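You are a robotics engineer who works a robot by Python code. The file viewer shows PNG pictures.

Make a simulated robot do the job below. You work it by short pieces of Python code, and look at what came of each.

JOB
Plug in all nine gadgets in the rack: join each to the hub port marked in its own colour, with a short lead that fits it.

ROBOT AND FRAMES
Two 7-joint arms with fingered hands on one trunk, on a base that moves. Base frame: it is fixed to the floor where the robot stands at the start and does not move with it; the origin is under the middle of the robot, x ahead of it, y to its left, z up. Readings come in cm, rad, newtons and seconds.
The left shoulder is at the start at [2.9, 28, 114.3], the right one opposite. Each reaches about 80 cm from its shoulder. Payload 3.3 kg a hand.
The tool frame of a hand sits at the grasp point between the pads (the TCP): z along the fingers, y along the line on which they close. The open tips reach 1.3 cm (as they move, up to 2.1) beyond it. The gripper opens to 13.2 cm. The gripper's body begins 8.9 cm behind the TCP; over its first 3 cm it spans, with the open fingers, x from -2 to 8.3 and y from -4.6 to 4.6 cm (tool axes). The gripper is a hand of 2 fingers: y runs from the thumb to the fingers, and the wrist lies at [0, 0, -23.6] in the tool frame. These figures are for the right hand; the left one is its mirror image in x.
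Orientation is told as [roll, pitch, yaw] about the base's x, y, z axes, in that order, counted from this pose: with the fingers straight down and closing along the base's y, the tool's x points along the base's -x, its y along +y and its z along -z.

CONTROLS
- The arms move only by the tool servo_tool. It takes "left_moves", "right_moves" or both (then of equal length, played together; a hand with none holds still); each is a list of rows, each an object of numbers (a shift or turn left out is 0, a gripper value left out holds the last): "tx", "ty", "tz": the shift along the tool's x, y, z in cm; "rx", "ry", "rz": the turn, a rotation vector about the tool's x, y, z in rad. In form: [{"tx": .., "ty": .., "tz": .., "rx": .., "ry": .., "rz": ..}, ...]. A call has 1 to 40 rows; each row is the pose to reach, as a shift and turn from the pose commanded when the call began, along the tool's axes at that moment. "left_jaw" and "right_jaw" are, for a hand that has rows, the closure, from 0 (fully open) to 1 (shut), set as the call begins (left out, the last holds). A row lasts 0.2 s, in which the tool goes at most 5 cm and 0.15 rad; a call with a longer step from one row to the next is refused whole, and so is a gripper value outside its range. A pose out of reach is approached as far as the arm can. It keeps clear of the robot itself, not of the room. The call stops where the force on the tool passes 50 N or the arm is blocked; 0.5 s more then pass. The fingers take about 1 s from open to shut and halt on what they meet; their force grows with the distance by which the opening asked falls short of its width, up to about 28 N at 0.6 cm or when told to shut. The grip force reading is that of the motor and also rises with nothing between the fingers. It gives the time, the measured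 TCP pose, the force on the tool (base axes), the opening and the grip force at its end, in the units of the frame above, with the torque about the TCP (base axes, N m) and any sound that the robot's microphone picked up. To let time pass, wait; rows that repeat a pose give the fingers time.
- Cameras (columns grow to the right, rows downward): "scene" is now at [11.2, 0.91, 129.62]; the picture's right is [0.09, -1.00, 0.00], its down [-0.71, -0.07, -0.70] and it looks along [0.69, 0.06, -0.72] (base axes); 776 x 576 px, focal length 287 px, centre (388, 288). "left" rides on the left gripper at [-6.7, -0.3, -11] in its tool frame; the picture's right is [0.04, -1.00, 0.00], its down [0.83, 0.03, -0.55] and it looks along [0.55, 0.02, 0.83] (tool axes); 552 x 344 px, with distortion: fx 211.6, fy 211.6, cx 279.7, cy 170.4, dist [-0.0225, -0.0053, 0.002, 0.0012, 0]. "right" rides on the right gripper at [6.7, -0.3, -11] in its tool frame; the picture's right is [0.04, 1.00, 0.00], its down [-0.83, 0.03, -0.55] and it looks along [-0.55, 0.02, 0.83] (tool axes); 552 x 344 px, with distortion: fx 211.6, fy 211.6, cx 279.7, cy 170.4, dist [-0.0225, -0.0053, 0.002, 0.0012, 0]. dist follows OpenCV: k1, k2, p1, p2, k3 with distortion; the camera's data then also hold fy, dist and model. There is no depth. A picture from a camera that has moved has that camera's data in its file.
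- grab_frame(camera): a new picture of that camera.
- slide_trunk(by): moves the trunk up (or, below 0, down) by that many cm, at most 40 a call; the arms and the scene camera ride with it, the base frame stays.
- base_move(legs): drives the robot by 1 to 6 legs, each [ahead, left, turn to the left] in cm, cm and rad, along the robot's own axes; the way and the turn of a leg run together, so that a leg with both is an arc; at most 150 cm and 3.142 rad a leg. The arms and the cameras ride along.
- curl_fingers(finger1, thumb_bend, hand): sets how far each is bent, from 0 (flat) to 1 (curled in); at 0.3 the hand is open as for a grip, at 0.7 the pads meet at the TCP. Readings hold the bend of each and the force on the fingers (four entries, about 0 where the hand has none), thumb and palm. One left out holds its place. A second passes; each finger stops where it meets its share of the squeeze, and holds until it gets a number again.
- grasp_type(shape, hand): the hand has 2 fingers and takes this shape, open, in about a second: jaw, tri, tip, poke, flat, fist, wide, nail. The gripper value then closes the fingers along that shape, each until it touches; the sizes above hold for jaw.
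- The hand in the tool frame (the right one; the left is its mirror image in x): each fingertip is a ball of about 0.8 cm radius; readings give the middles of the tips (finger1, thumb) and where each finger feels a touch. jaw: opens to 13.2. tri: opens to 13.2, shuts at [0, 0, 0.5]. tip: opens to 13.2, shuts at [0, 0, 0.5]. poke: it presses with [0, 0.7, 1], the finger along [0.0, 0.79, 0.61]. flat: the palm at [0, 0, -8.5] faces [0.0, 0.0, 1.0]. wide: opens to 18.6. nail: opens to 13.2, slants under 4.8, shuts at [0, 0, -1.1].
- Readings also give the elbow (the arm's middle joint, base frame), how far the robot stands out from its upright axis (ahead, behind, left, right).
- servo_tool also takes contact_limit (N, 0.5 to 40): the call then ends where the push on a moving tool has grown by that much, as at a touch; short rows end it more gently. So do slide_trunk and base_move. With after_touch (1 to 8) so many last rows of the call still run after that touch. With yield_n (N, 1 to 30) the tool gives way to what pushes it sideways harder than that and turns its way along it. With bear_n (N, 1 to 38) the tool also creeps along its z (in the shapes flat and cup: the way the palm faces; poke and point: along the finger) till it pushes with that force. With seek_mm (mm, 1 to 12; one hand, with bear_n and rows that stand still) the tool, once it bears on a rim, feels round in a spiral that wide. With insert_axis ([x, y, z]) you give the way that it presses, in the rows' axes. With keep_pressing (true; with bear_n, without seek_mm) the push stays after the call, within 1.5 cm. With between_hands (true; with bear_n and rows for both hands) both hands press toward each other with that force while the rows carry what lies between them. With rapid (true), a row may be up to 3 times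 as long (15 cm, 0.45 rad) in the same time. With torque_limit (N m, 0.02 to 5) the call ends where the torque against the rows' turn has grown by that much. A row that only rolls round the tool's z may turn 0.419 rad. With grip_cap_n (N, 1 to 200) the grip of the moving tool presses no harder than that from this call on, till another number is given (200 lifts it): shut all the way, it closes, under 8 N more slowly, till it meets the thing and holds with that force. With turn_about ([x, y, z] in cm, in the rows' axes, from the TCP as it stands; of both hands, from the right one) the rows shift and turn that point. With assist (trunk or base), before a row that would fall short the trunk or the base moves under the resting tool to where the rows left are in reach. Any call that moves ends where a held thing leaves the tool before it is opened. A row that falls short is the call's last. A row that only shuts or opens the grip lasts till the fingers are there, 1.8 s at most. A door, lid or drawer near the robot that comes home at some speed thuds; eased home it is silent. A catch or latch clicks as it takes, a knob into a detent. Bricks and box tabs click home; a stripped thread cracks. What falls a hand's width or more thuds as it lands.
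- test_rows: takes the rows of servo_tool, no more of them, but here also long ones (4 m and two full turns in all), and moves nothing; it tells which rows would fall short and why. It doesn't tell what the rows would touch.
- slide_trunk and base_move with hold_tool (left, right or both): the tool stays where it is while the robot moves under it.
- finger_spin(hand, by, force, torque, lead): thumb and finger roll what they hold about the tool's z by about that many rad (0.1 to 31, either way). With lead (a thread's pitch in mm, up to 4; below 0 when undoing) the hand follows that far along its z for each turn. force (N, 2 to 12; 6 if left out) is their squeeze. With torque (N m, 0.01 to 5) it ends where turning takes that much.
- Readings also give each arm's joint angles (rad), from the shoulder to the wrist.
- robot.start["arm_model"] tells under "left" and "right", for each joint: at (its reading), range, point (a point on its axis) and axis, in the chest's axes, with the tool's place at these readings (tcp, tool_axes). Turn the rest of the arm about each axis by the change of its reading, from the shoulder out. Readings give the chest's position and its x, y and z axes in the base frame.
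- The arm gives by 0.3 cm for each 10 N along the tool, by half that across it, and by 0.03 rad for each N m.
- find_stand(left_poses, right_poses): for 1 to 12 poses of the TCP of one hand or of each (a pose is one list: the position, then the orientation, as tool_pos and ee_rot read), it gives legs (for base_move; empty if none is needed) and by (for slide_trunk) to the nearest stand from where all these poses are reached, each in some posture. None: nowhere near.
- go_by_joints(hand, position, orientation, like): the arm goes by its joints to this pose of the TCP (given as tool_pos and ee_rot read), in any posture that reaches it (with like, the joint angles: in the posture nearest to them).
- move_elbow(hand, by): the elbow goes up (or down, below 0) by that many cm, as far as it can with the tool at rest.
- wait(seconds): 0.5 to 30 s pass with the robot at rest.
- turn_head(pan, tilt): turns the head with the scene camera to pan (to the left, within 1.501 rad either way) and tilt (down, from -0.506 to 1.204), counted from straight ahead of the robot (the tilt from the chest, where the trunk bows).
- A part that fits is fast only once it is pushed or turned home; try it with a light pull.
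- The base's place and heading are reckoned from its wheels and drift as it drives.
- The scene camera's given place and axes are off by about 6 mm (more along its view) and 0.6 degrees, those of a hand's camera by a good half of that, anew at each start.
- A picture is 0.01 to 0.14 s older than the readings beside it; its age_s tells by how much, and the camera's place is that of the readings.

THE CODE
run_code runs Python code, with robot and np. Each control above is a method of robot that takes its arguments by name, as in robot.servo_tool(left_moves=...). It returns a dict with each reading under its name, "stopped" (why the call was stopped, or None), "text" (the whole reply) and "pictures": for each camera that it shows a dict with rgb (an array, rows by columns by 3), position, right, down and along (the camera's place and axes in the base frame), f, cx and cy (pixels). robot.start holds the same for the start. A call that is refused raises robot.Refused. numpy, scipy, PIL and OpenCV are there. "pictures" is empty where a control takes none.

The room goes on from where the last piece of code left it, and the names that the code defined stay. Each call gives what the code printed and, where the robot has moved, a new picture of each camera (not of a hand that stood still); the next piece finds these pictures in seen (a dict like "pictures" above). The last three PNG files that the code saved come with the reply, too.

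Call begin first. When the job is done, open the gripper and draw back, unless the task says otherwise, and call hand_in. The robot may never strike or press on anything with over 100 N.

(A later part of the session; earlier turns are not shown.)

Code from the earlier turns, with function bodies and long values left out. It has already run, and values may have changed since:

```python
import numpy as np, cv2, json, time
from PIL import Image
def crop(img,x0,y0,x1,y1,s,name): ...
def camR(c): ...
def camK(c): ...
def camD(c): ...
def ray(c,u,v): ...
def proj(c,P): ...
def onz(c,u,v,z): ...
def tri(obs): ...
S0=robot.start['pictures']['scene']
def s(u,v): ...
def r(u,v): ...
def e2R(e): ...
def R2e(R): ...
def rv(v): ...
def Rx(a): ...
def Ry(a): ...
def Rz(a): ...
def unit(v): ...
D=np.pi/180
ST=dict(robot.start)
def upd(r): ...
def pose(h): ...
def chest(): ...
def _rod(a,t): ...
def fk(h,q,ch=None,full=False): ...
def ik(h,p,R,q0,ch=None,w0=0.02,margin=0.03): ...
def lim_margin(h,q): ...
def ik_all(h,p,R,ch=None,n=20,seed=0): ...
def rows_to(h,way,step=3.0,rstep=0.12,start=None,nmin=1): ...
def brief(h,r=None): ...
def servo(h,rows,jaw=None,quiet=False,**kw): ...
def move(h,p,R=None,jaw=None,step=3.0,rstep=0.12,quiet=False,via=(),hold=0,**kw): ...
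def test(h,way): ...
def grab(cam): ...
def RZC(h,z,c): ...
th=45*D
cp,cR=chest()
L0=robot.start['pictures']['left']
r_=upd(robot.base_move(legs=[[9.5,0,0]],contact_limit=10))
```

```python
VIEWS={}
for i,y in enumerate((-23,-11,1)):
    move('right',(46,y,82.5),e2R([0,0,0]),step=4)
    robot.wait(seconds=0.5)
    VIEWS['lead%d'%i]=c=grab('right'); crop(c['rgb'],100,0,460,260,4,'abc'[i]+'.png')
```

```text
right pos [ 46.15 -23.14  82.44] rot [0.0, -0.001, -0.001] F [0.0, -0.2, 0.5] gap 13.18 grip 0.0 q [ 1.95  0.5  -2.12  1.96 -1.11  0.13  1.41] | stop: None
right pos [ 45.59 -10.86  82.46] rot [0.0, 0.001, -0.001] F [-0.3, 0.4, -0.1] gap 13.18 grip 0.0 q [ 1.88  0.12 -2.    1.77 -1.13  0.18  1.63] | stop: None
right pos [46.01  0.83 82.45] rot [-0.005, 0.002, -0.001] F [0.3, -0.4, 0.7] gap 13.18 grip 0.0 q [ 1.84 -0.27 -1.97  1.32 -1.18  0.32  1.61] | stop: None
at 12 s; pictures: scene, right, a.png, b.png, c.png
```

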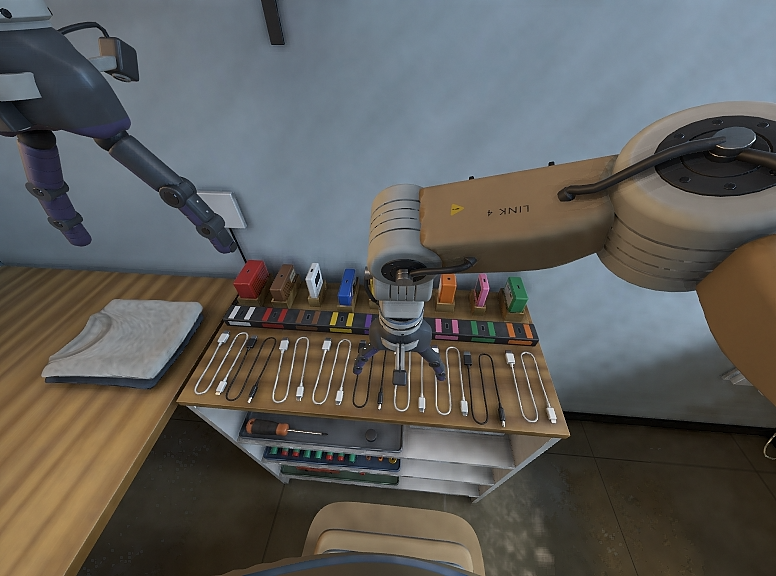

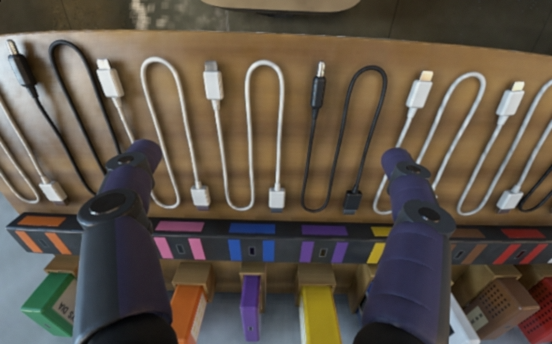

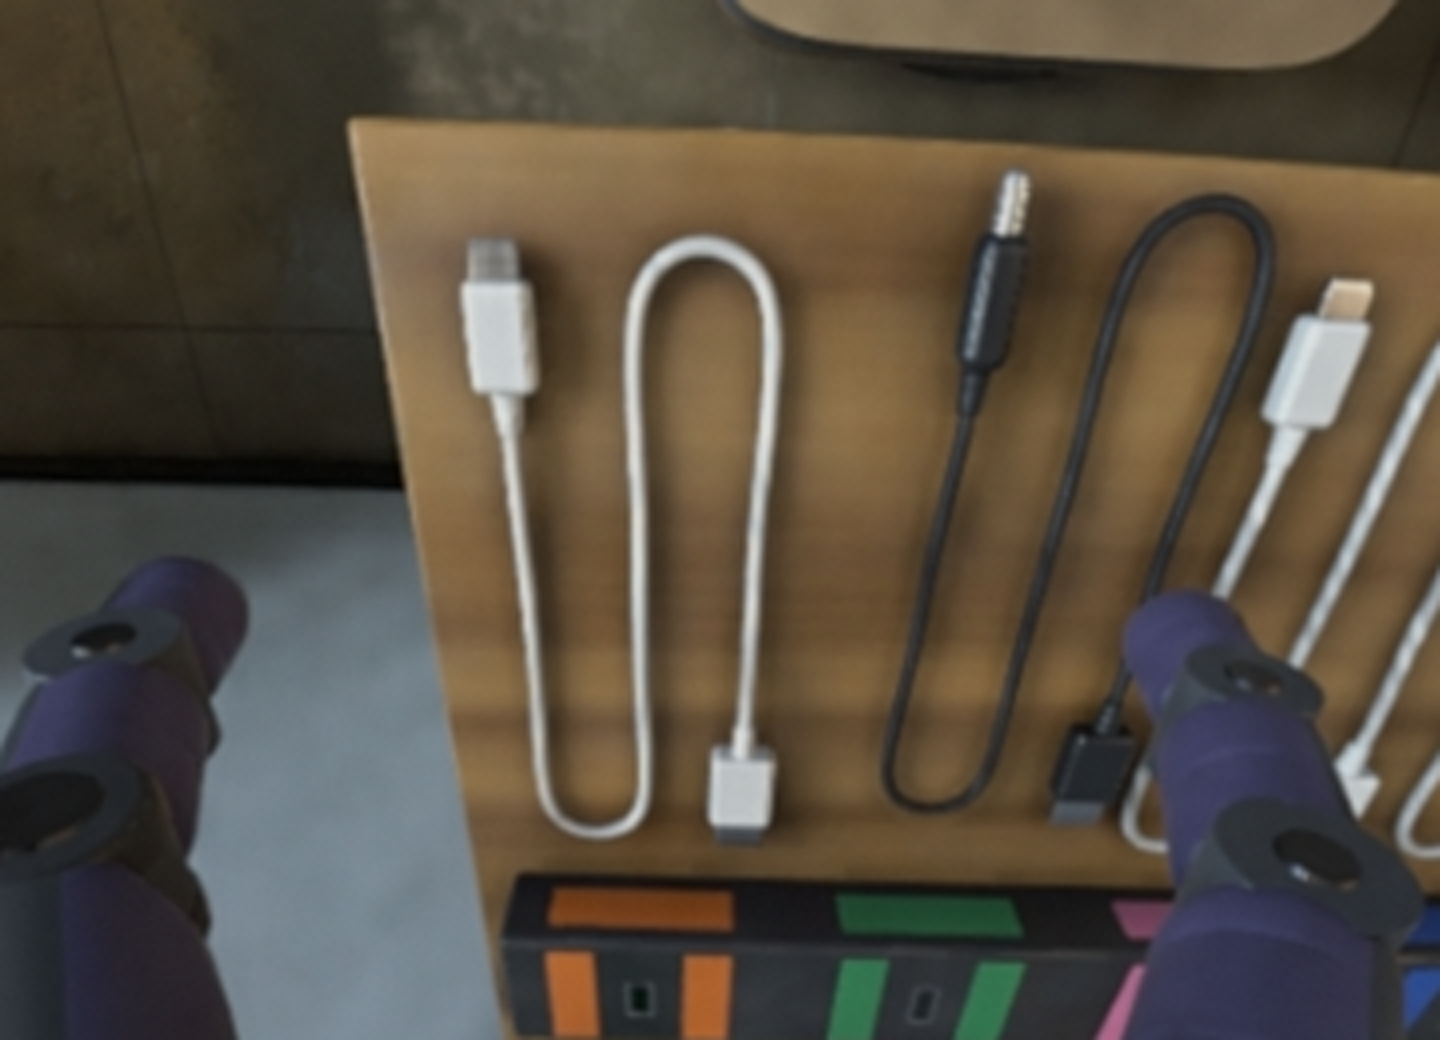

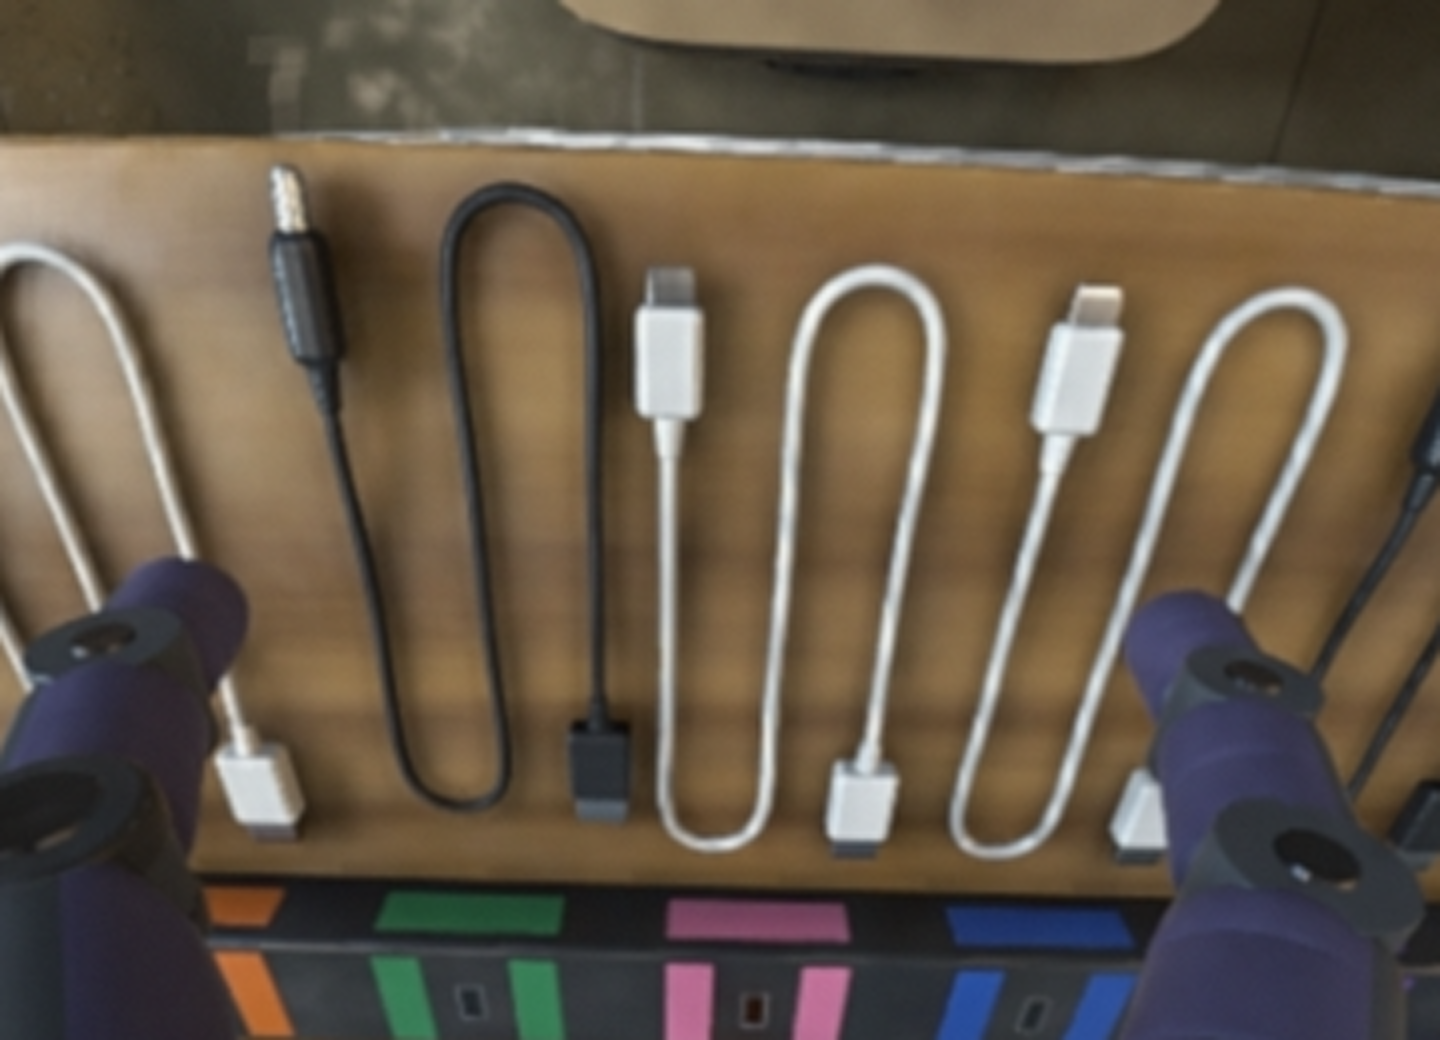

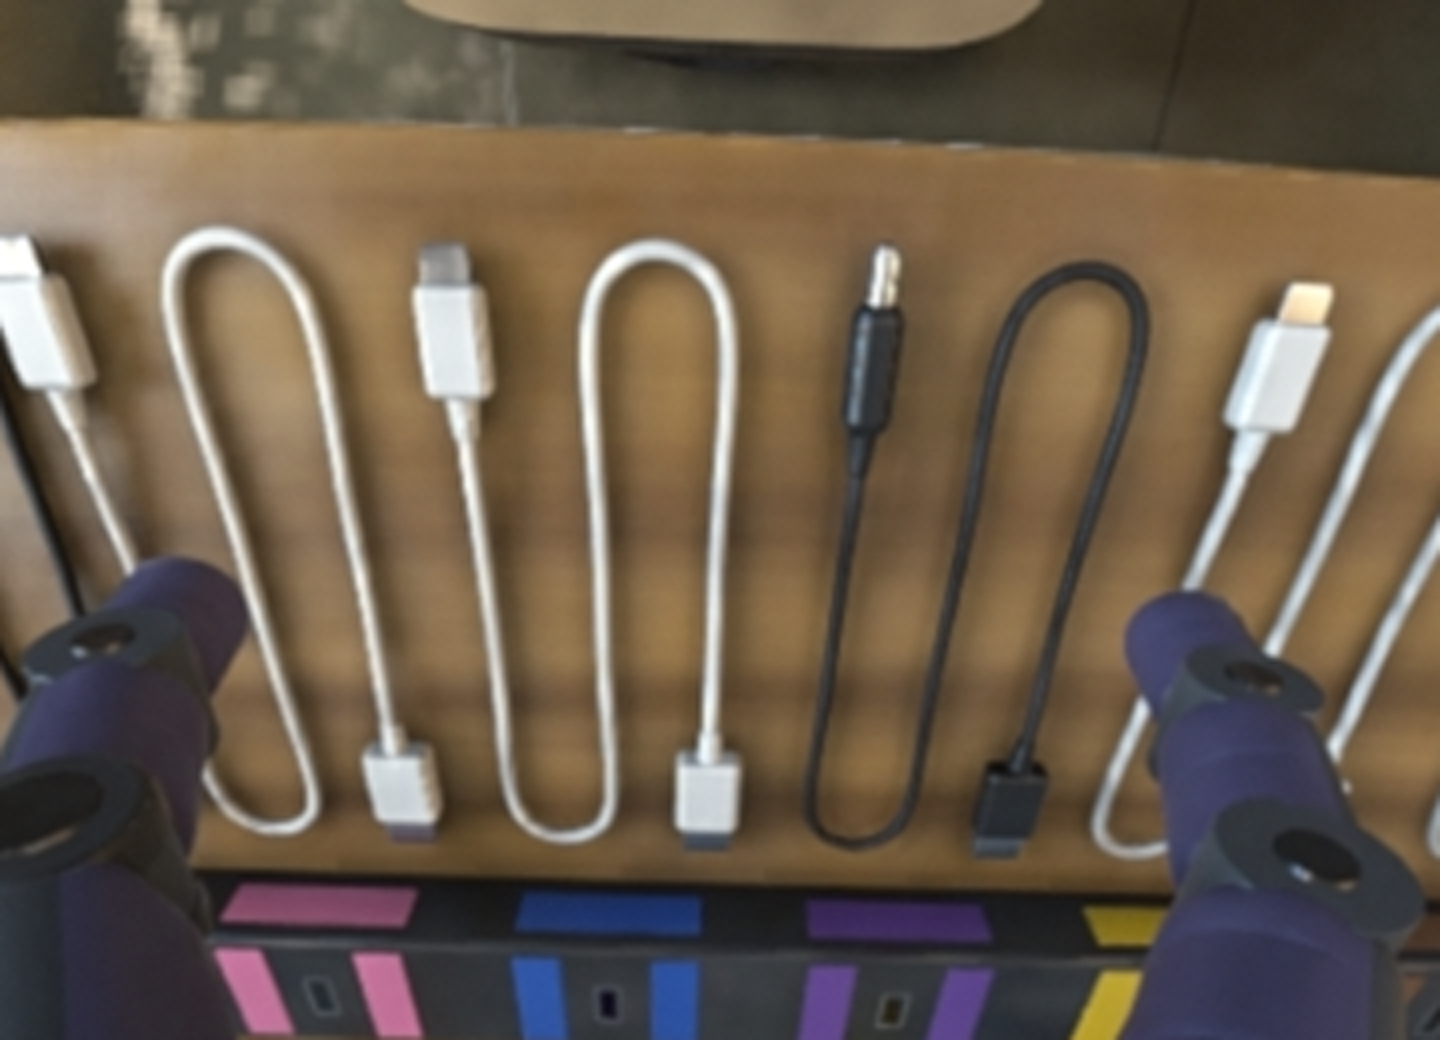

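```python
move('right',(50,-8,90),e2R([0,0,0]),step=4,jaw=0.9)
Rv=RZC('right',(0,0.05,-1),(0,-1,0))
print(R2e(Rv))
print(test('right',[((55,-10,90),Rv),((60,-10,83),Rv)])['text'])
```

```text
right pos [49.98 -8.22 90.15] rot [0.005, -0.003, 0.002] F [-1.2, 0.0, -0.5] gap 7.53 grip 0.1 q [ 2.04  0.02 -1.95  1.5  -1.23  0.44  1.47] | stop: None
[ 0.    -0.05   1.571]
every row is in reach
right fingertips at the last pose, as now bent (base frame): [[58.3, -9.6, 82.4], [63.4, -9.6, 82.5]]
at 14 s; pictures: scene, right
```

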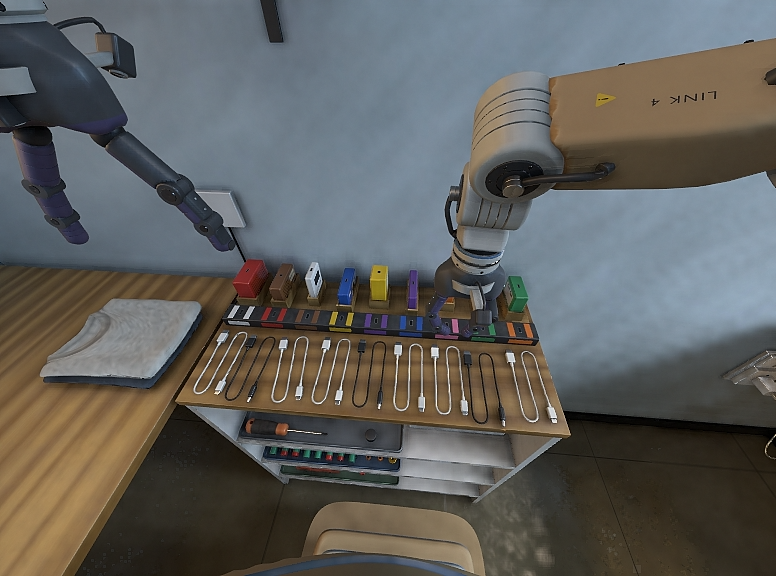

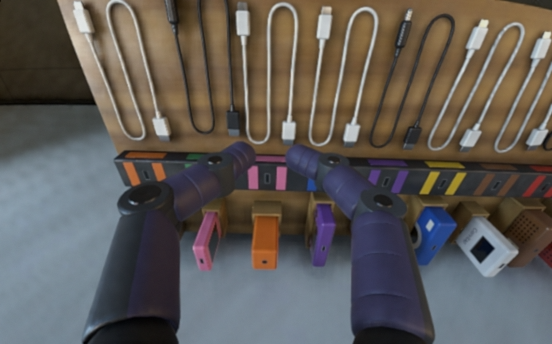

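```python
move('right',(57,-10,88),Rv,step=4,jaw=0.9)
robot.wait(seconds=0.5)
VIEWS['hub0']=c=grab('right'); crop(c['rgb'],100,0,460,260,4,'a.png')
c=grab('scene'); crop(c['rgb'],350,180,600,400,4,'b.png')
print(ST['right_fingertips'],ST['right_bend'])
```

```text
right pos [57.22 -9.52 88.03] rot [-0.001, -0.046, 1.575] F [-0.4, -0.8, 0.4] gap 1.35 grip 0.0 q [ 2.02 -0.08 -2.28  1.16 -0.96  0.66 -0.26] | stop: None
[[-0.05, 1.55, 0.45], [-0.02, -1.43, 0.59]] [0.66, 0.66]
at 18 s; pictures: scene, right, a.png, b.png
```

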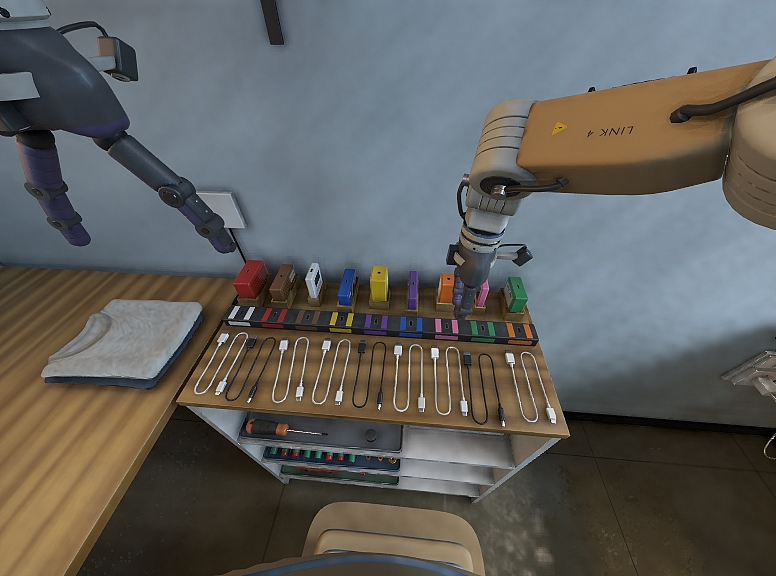

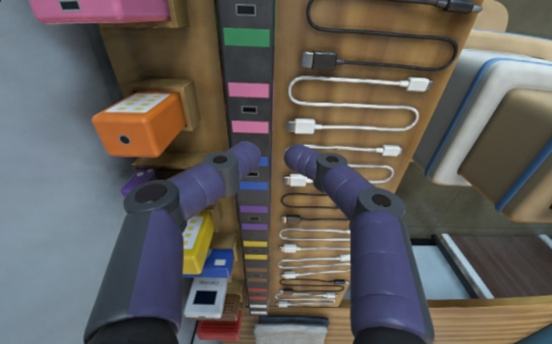

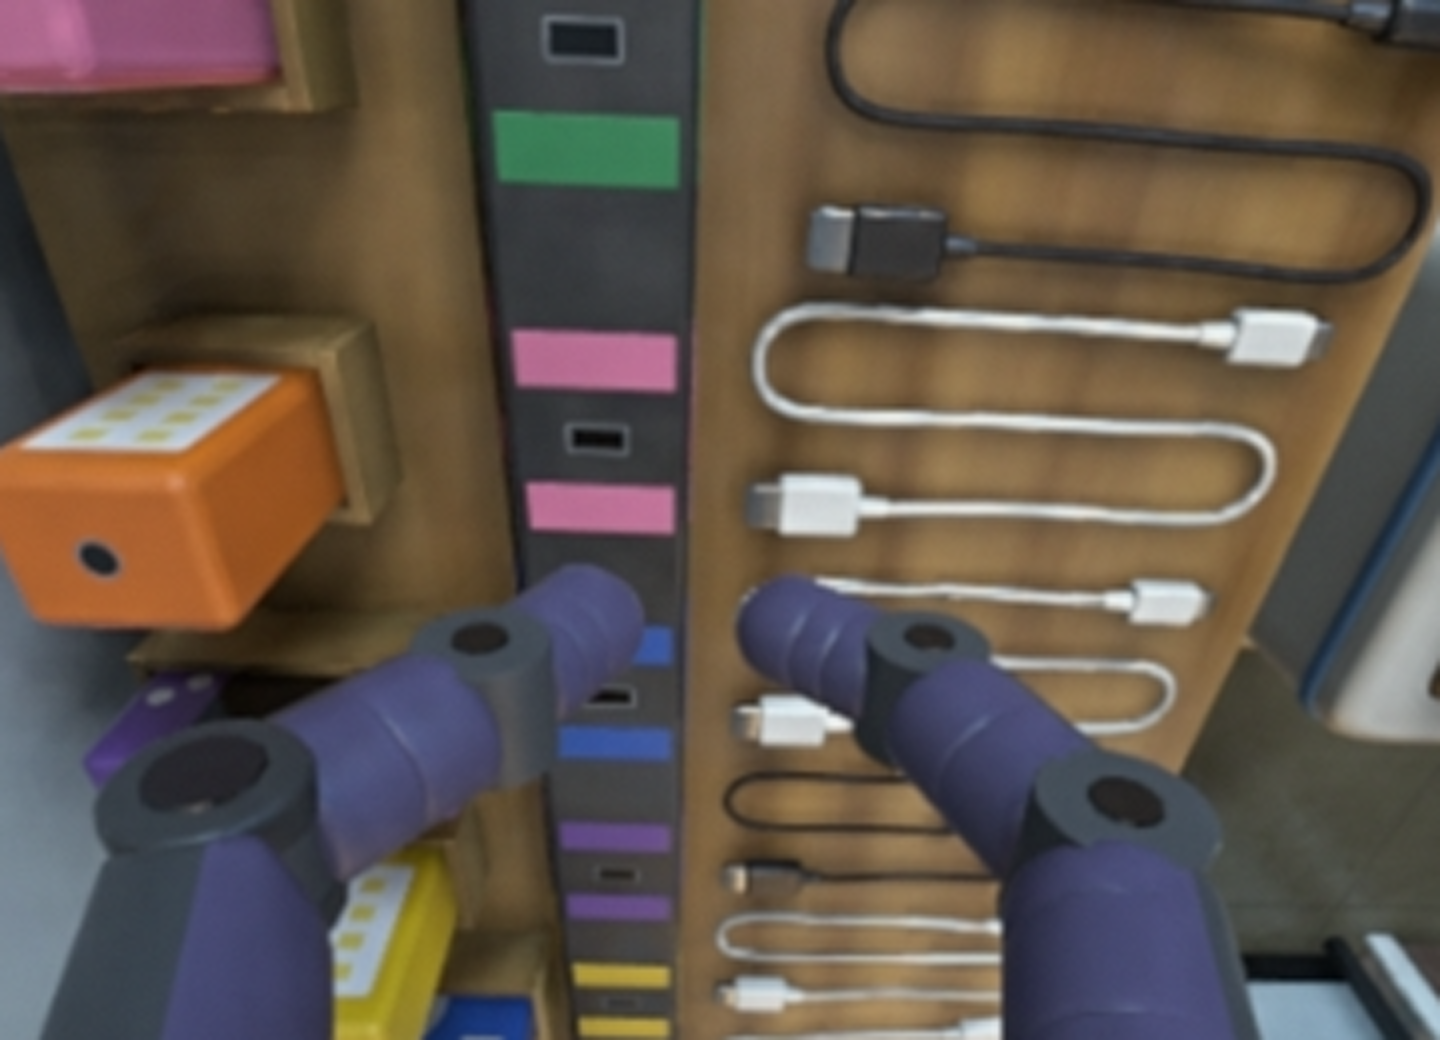

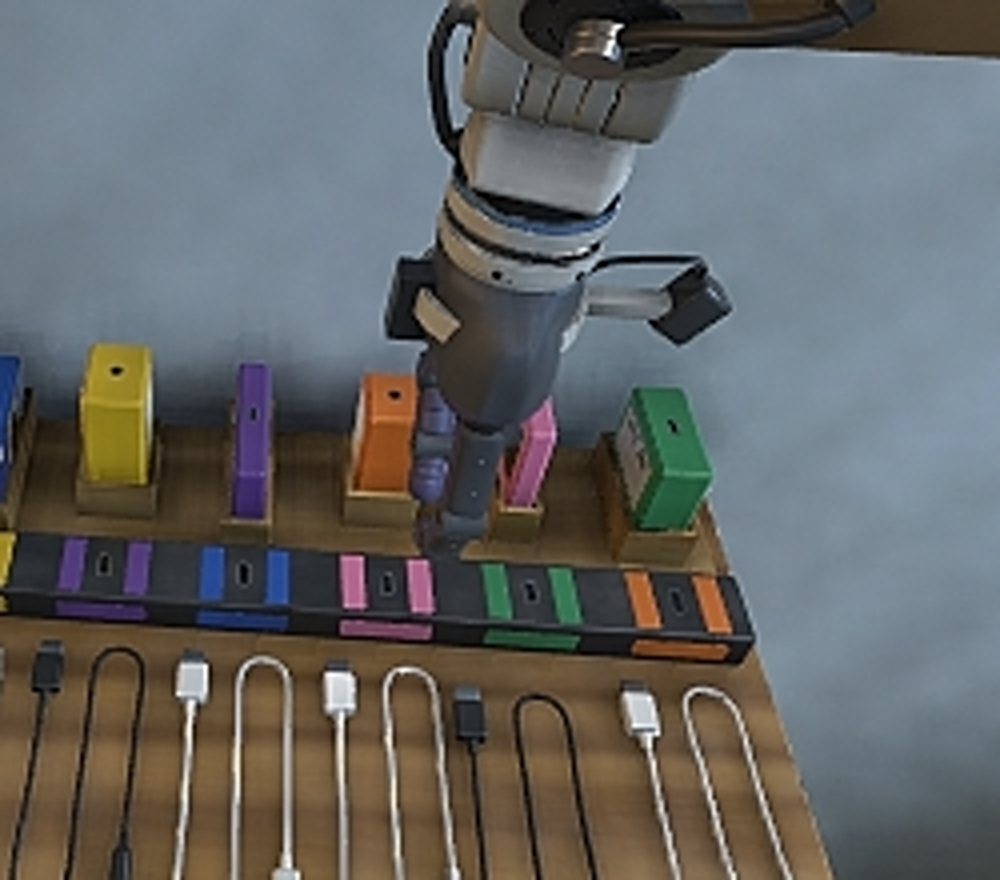

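```python
def view(h,name):
    upd(robot.wait(seconds=0.6))
    c=dict(grab(h)); c['tool']=pose(h); c['hand']=h; VIEWS[name]=c; return c
def reach(h,p,R):
    t=test(h,[(p,R)])['text']; return t.startswith('every row'),t
def tile(imgs,name,cols=2,s=1):
    H=max(i.shape[0] for i in imgs);W=max(i.shape[1] for i in imgs)
    rows=(len(imgs)+cols-1)//cols; T=np.zeros((H*rows,W*cols,3),np.uint8)
    for k,i in enumerate(imgs): T[(k//cols)*H:(k//cols)*H+i.shape[0],(k%cols)*W:(k%cols)*W+i.shape[1]]=i
    if s!=1: T=cv2.resize(T,None,fx=s,fy=s,interpolation=cv2.INTER_CUBIC)
    Image.fromarray(T).save(name)
def Rtool(h,yaw,tilt):
    """yaw: direction the camera looks toward (0 = ahead), tilt: fingers lean that way"""
    d=np.array([np.cos(yaw*D),np.sin(yaw*D),0]); return RZC(h,d*np.sin(tilt*D)+np.array([0,0,-np.cos(tilt*D)]),-d)
P=[((58,-18,90),90,0),((60,-6,90),90,-10),((60,-2,90),60,10),((62,-20,90),40,0),((65,-20,89),0,0),((65,-5,89),0,0),((62,7,89),0,10),((60,-12,89),-30,0),((57,-16,86),0,20),((57,0,86),0,20)]
ims=[]
for i,(p,yaw,tilt) in enumerate(P):
    R=Rtool('right',yaw,tilt); ok,t=reach('right',p,R)
    if not ok: print(i,t); continue
    move('right',p,R,jaw=0.0 if i==0 else None,step=4)
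    ims.append(view('right','r%d'%i)['rgb'])
tile(ims,'a.png',3)
```

```text
right pos [ 58.03 -18.11  90.3 ] rot [-0.002, -0.008, 1.573] F [-0.2, 0.5, -0.2] gap 13.17 grip 0.1 q [ 2.04  0.12 -2.24  1.23 -1.12  0.6  -0.47] | stop: None
1 right hand would fall short: row 2 (row 2: the arm would meet the robot's body; short by 5.4 cm and 0.087 rad; no clear posture reaches the last pose from here; it does with the base 10.0 cm ahead and 0.0 to the left; it does with the tool turned by [0.262, 0.0, 0.0] rad about the base axes; with assist the robot looks for a place from which the rows are in reach)
right fingertips at the last pose, as now bent (base frame): [[52.6, -6.1, 89.1], [67.5, -6.2, 89.1]]
right pos [60.16 -1.87 89.57] rot [-0.001, -0.175, 1.042] F [-0.4, 0.0, -0.3] gap 13.12 grip 0.0 q [ 1.88 -0.25 -2.08  0.75 -1.15  0.59  0.07] | stop: None
right pos [ 61.7  -20.07  90.16] rot [-0.004, 0.005, 0.7] F [0.5, 0.6, 0.9] gap 13.12 grip 0.1 q [ 1.93 -0.01 -2.28  0.78 -1.29  0.72  0.07] | stop: None
4 right hand would fall short: row 2 (row 2: joint 3 at its end (1 is at the shoulder); short by 1.6 cm and 0.279 rad; another posture of the arm reaches the last pose; with assist the robot looks for a place from which the rows are in reach)
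right fingertips at the last pose, as now bent (base frame): [[65.2, -12.7, 88.5], [65.2, -27.6, 88.4]]
5 right hand would fall short: row 1, 2 (row 1: joint 3 at its end (1 is at the shoulder); short by 2.3 cm and 0.105 rad; no clear posture reaches the last pose from here; it does with the base 10.0 cm ahead and 0.0 to the left; it does with the tool turned by [0.192, -0.192, 0.0] rad about the base axes; with assist the robot looks for a place from which the rows are in reach)
right fingertips at the last pose, as now bent (base frame): [[65.2, 2.3, 88.5], [65.2, -12.6, 88.5]]
6 right hand would fall short: row 2, 3 (row 2: the arm would meet the robot's body; short by 6.4 cm and 0.175 rad; no clear posture reaches the last pose from here; it does with the base 7.1 cm ahead and 7.1 to the left; it does with the tool turned by [0.524, 0.0, 0.087] rad about the base axes; with assist the robot looks for a place from which the rows are in reach)
right fingertips at the last pose, as now bent (base frame): [[62.3, 14.3, 88.6], [62.3, -0.6, 88.5]]
right pos [ 60.33 -11.98  88.74] rot [-0.005, 0.006, -0.527] F [0.3, 1.0, 0.1] gap 13.12 grip 0.0 q [ 1.9  -0.19 -2.28  0.71 -1.26  0.75  1.45] | stop: None
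right pos [ 56.95 -15.96  86.21] rot [0.007, -0.355, 0.001] F [0.3, -0.5, 0.3] gap 13.12 grip 0.1 q [ 1.94  0.28 -2.04  1.76 -1.1  -0.11  1.46] | stop: None
right pos [56.92  0.24 85.95] rot [-0.006, -0.352, 0.003] F [-0.4, 0.0, 0.1] gap 13.12 grip 0.0 q [ 1.88 -0.28 -1.99  1.21 -1.17  0.06  1.51] | stop: None
at 33 s; pictures: scene, right, a.png
```

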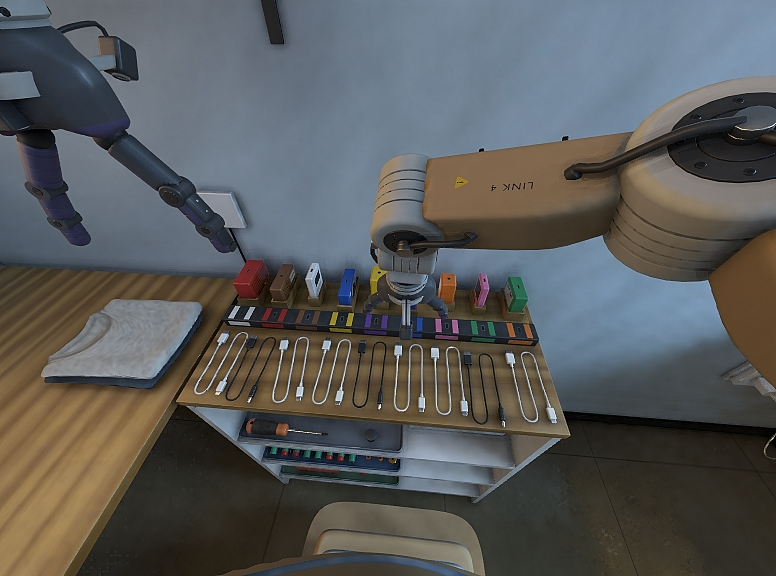

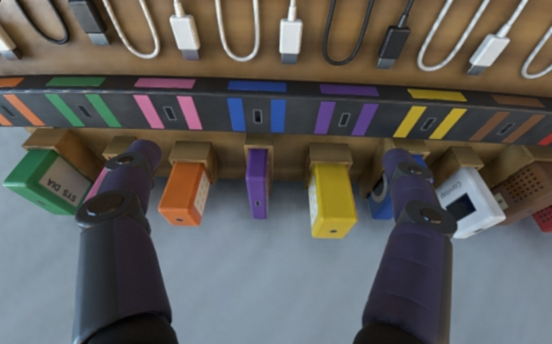

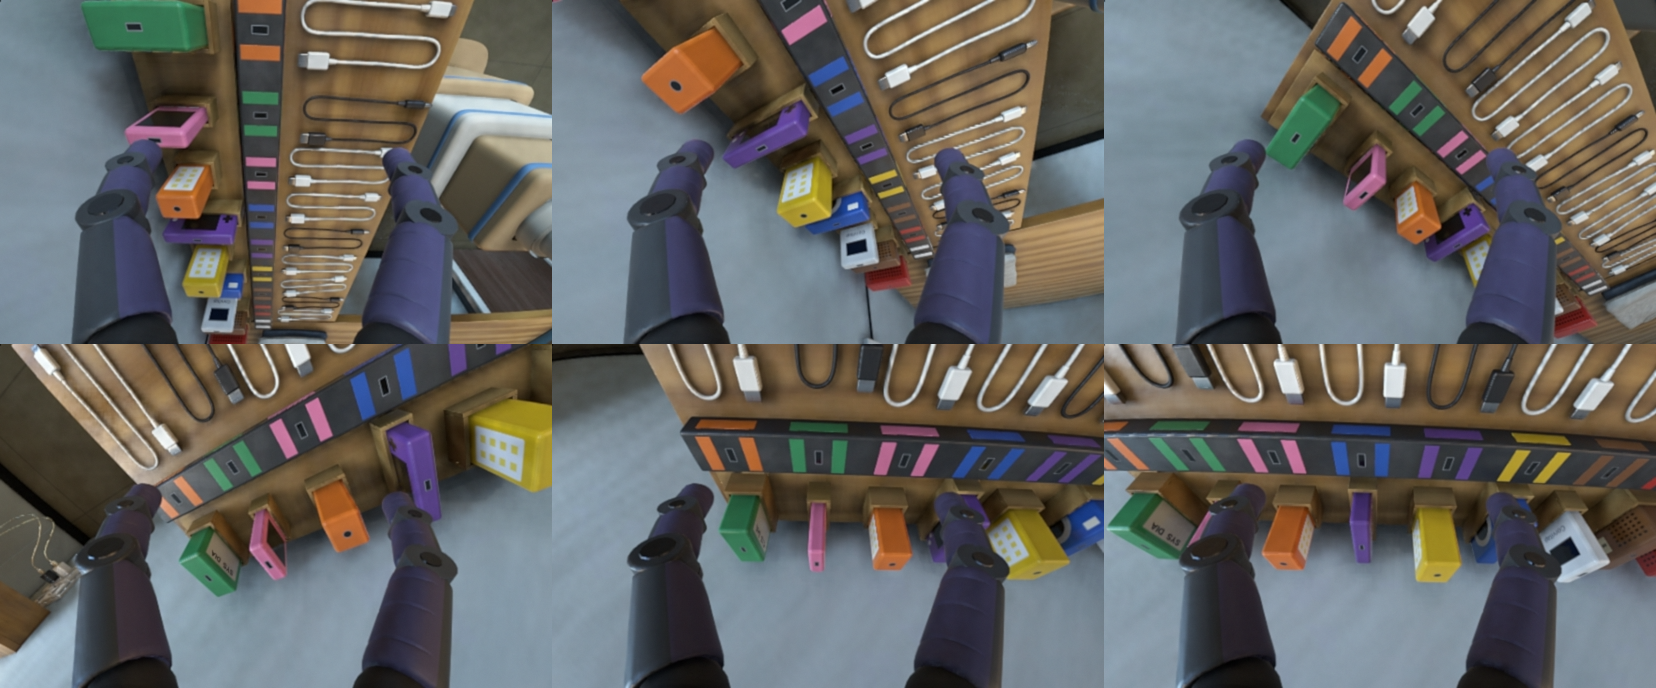

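```python
move('right',(48,-30,95),Rtool('right',0,10),step=4)
print(reach('left',(50,25,95),Rtool('left',-90,0)))
move('left',(50,25,95),Rtool('left',-90,0),step=4)
P=[((58,33,90),-90,0),((60,20,90),-90,10),((58,12,90),-60,10),((61,30,90),-40,5),((64,30,90),0,15),((62,15,90),0,20),((60,22,89),30,10),((57,32,86),0,20),((57,16,86),0,20),((46,33,82.5),0,0),((46,22,82.5),0,0),((46,11,82.5),0,0)]
ims=[]
for i,(p,yaw,tilt) in enumerate(P):
    R=Rtool('left',yaw,tilt); ok,t=reach('left',p,R)
    if not ok: print(i,t); continue
    move('left',p,R,step=4)
    ims.append(view('left','l%d'%i)['rgb'])
tile(ims,'a.png',3)
```

```text
right pos [ 47.67 -30.35  95.  ] rot [0.008, -0.174, -0.003] F [0.0, -0.5, -0.3] gap 13.12 grip 0.0 q [ 2.3   0.79 -2.05  2.11 -1.3   0.25  1.27] | stop: None
(True, 'every row is in reach\nleft fingertips at the last pose, as now bent (base frame): [[42.6, 25.0, 94.5], [57.5, 25.0, 94.5]]')
left pos [50.02 24.82 95.11] rot [0.0, -0.005, 1.573] F [0.0, -0.2, 0.1] gap 13.17 grip 0.0 q [ 2.26  0.48 -2.14  1.78 -1.22  0.5  -0.34] | stop: None
left pos [57.71 33.09 89.99] rot [0.001, 0.003, 1.57] F [0.1, 1.0, -0.2] gap 13.17 grip 0.1 q [ 2.07  0.47 -2.29  1.28 -1.2   0.53 -0.8 ] | stop: None
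left pos [60.21 20.32 89.99] rot [0.0, 0.176, 1.572] F [-0.5, -1.2, -0.5] gap 13.17 grip 0.1 q [ 1.96  0.28 -2.13  1.13 -1.13  0.61 -0.66] | stop: None
left pos [58.06 11.85 89.99] rot [0.001, 0.177, 2.097] F [0.3, -0.5, -0.3] gap 13.17 grip 0.1 q [ 1.9   0.2  -1.87  1.29 -1.23  0.32  0.09] | stop: None
left pos [61.03 30.01 89.79] rot [-0.002, 0.086, 2.446] F [0.6, 0.3, -0.4] gap 13.17 grip 0.1 q [ 1.97  0.43 -2.11  1.13 -1.26  0.45  0.02] | stop: None
left pos [64.08 29.87 90.19] rot [0.005, 0.256, -3.139] F [-0.1, -0.8, 0.6] gap 13.17 grip 0.0 q [ 1.9   0.51 -1.9   1.25 -1.27  0.13  0.76] | stop: None
left pos [61.91 15.19 90.17] rot [0.004, 0.35, -3.136] F [-0.1, -0.5, -0.2] gap 13.17 grip 0.0 q [ 1.9   0.24 -1.87  1.44 -1.25 -0.02  1.22] | stop: None
left pos [60.1  21.89 88.85] rot [-0.001, 0.174, -2.617] F [-0.2, 0.3, 0.4] gap 13.17 grip 0.0 q [ 1.96  0.24 -2.06  1.32 -1.26  0.25  1.59] | stop: None
left pos [57.12 31.85 85.96] rot [0.004, 0.354, 3.142] F [-0.1, -0.1, 0.1] gap 13.17 grip 0.1 q [ 2.    0.76 -2.15  1.84 -1.02 -0.12  1.05] | stop: None
left pos [57.12 16.38 86.37] rot [-0.004, 0.346, 3.136] F [0.5, 0.3, -0.2] gap 13.17 grip 0.1 q [ 1.94  0.29 -2.02  1.74 -1.12 -0.09  1.43] | stop: None
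left pos [45.63 32.8  82.19] rot [-0.002, 0.001, -3.138] F [-1.0, -0.5, -0.5] gap 13.17 grip 0.1 q [ 1.95  0.81 -2.15  1.97 -1.18  0.08  1.12] | stop: None
left pos [46.1  21.73 82.38] rot [-0.001, 0.002, -3.135] F [-0.4, -0.7, 0.4] gap 13.17 grip 0.1 q [ 1.9   0.48 -2.06  1.94 -1.15  0.1   1.43] | stop: None
left pos [45.58 11.35 82.4 ] rot [0.003, 0.0, 3.138] F [0.7, -0.9, -0.2] gap 13.17 grip 0.0 q [ 1.84  0.16 -1.96  1.78 -1.18  0.14  1.6 ] | stop: None
at 64 s; pictures: scene, right, left, a.png
```

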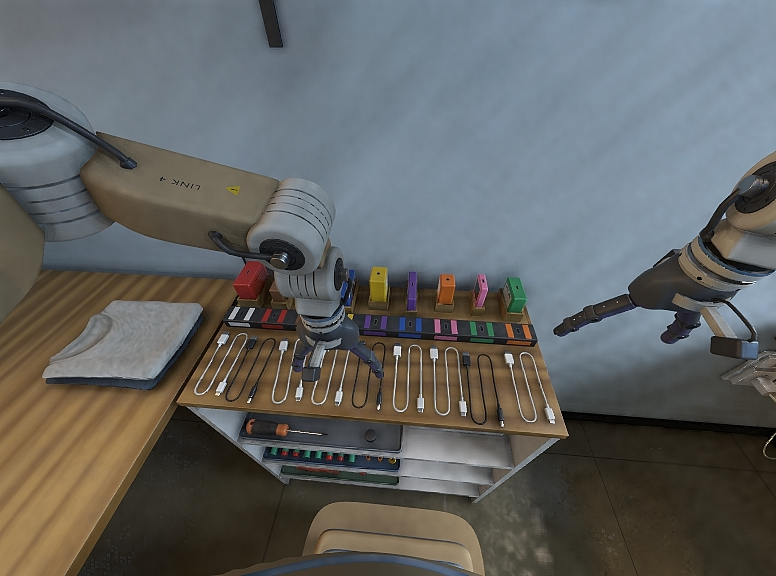

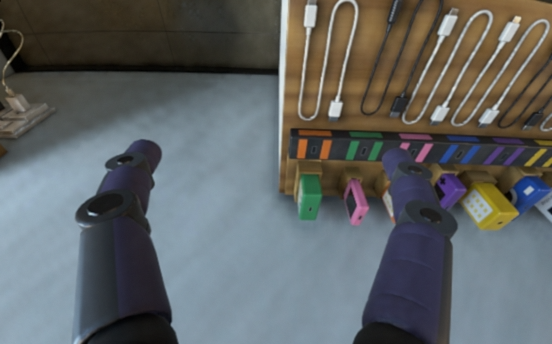

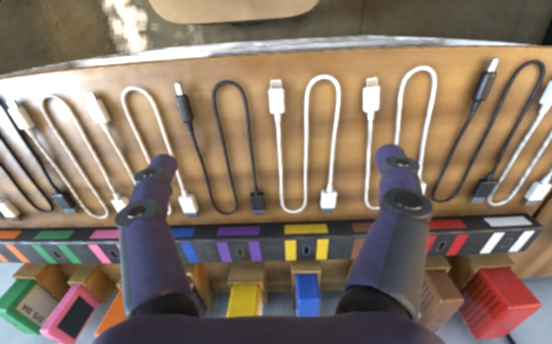

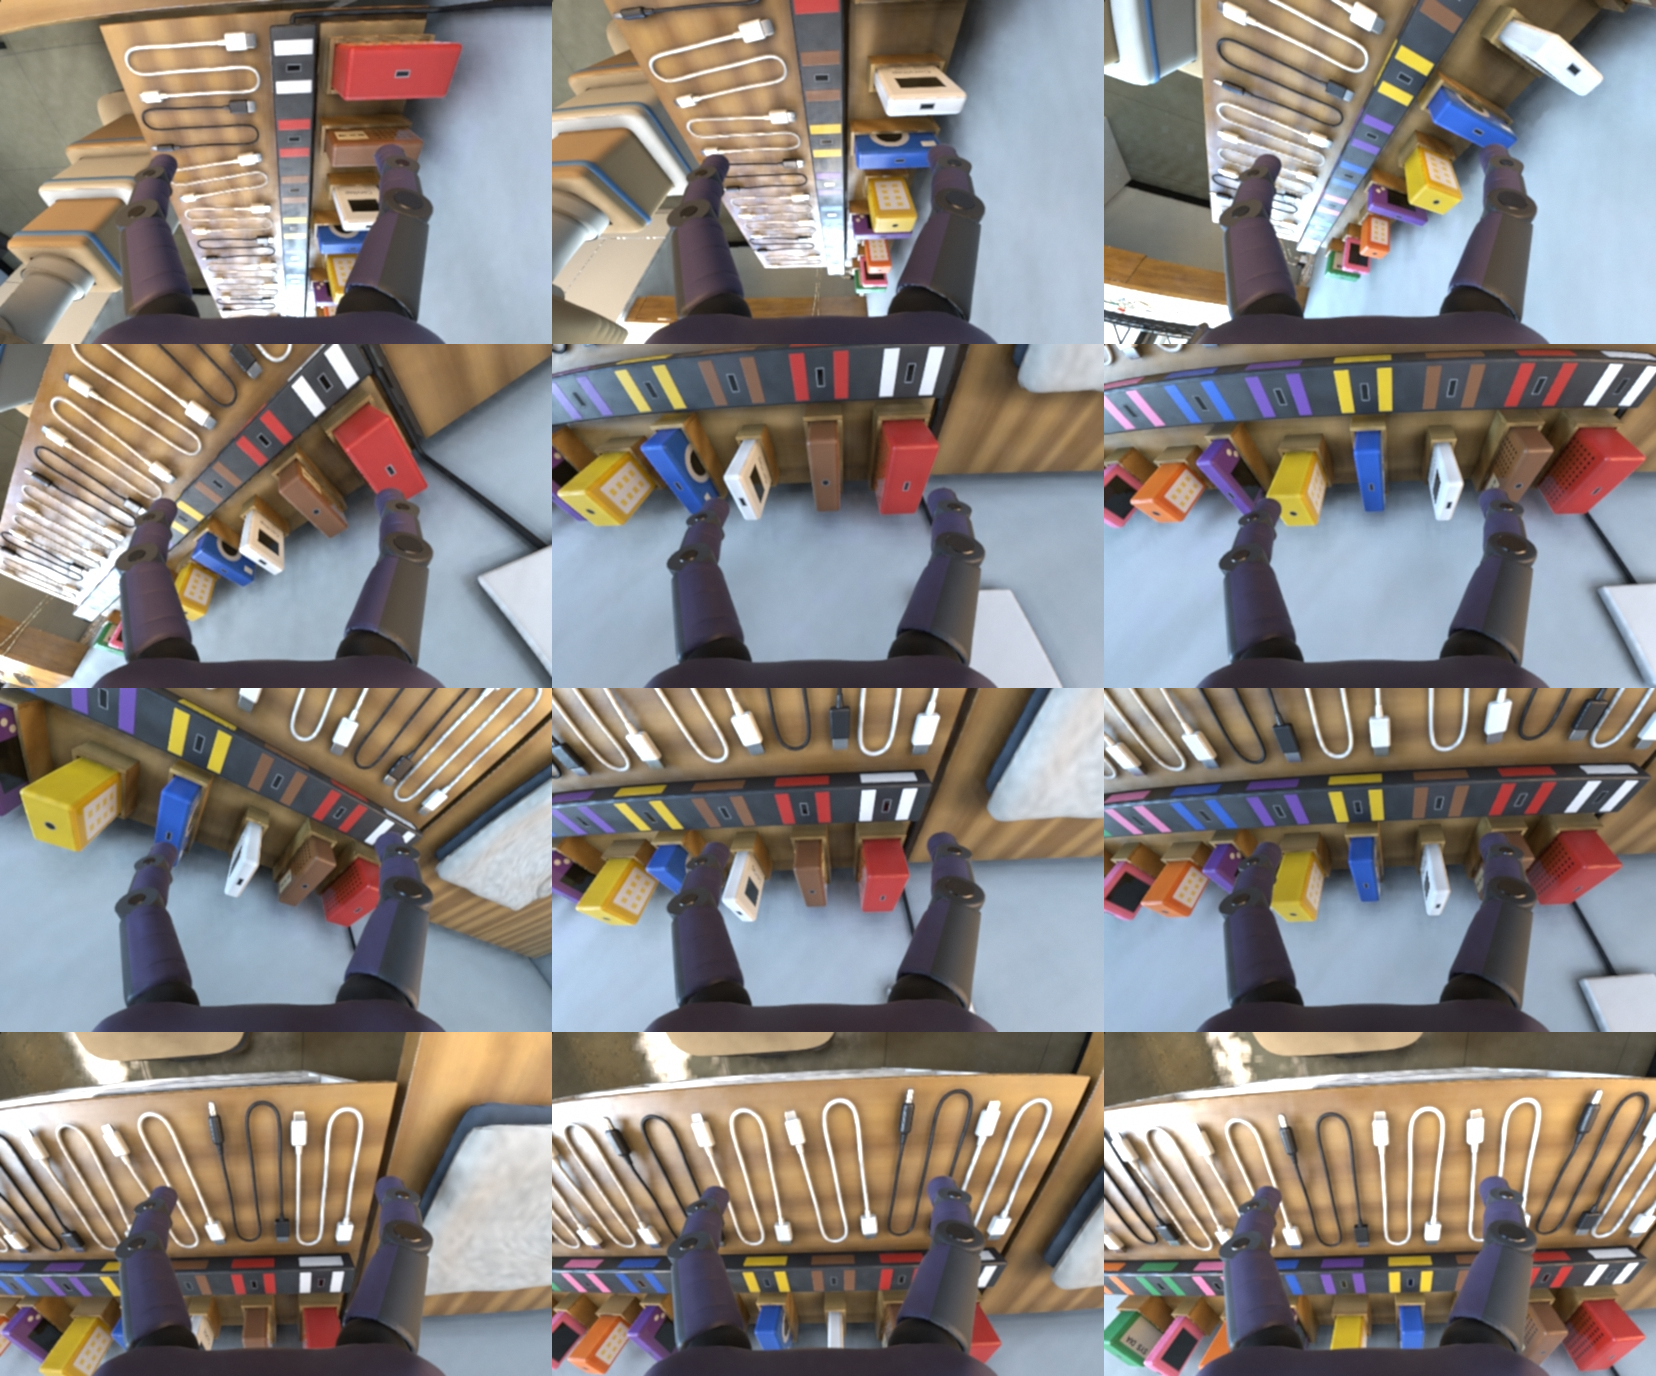

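```python
def rect(c,x0,x1,y0,y1,z,res=0.05,interp=cv2.INTER_CUBIC):
    """top view: up = +x, left = +y"""
    xs=np.arange(x1,x0-1e-9,-res); ys=np.arange(y1,y0-1e-9,-res)
    X,Y=np.meshgrid(xs,ys,indexing='ij'); P=np.stack([X,Y,np.full_like(X,z)],-1).reshape(-1,3)
    uv=fproj(c,P).reshape(len(xs),len(ys),2).astype(np.float32)
    return cv2.remap(c['rgb'],uv[...,0],uv[...,1],interp,borderValue=0)
def fproj(c,P):
    Q=(np.atleast_2d(P)-np.array(c['position']))@camR(c); z=Q[:,2]; zz=np.where(z>0.1,z,np.nan)
    x=Q[:,0]/zz;y=Q[:,1]/zz; k1,k2,p1,p2,k3=camD(c); r2=x*x+y*y
    f=1+k1*r2+k2*r2*r2+k3*r2**3
    xd=x*f+2*p1*x*y+p2*(r2+2*x*x); yd=y*f+p1*(r2+2*y*y)+2*p2*x*y
    uv=np.stack([c['f']*xd+c['cx'],c.get('fy',c['f'])*yd+c['cy']],-1)
    uv[~(r2<4.5)]=-1e4
    return uv
names=[n for n in VIEWS if n[0] in 'rlh']
print(names)
ims=[rect(VIEWS[n],55,65,-31,45,78.2,0.1) for n in names]
tile(ims,'a.png',2)
for n in ('r0','l0'):
    c=VIEWS[n];p,R=c['tool']; print(R.T@(c['position']-p)); print(R.T@camR(c))
```

```text
['lead0', 'lead1', 'lead2', 'hub0', 'r0', 'r2', 'r3', 'r7', 'r8', 'r9', 'l0', 'l1', 'l2', 'l3', 'l4', 'l5', 'l6', 'l7', 'l8', 'l9', 'l10', 'l11']
[  6.765  -0.157 -10.94 ]
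[[ 0.04  -0.832 -0.553]
 [ 0.999  0.034  0.022]
 [ 0.001 -0.554  0.833]]
[ -6.689  -0.166 -11.207]
[[ 0.04   0.832  0.554]
 [-0.999  0.035  0.02 ]
 [-0.003 -0.554  0.833]]
at 64 s; pictures: a.png
```

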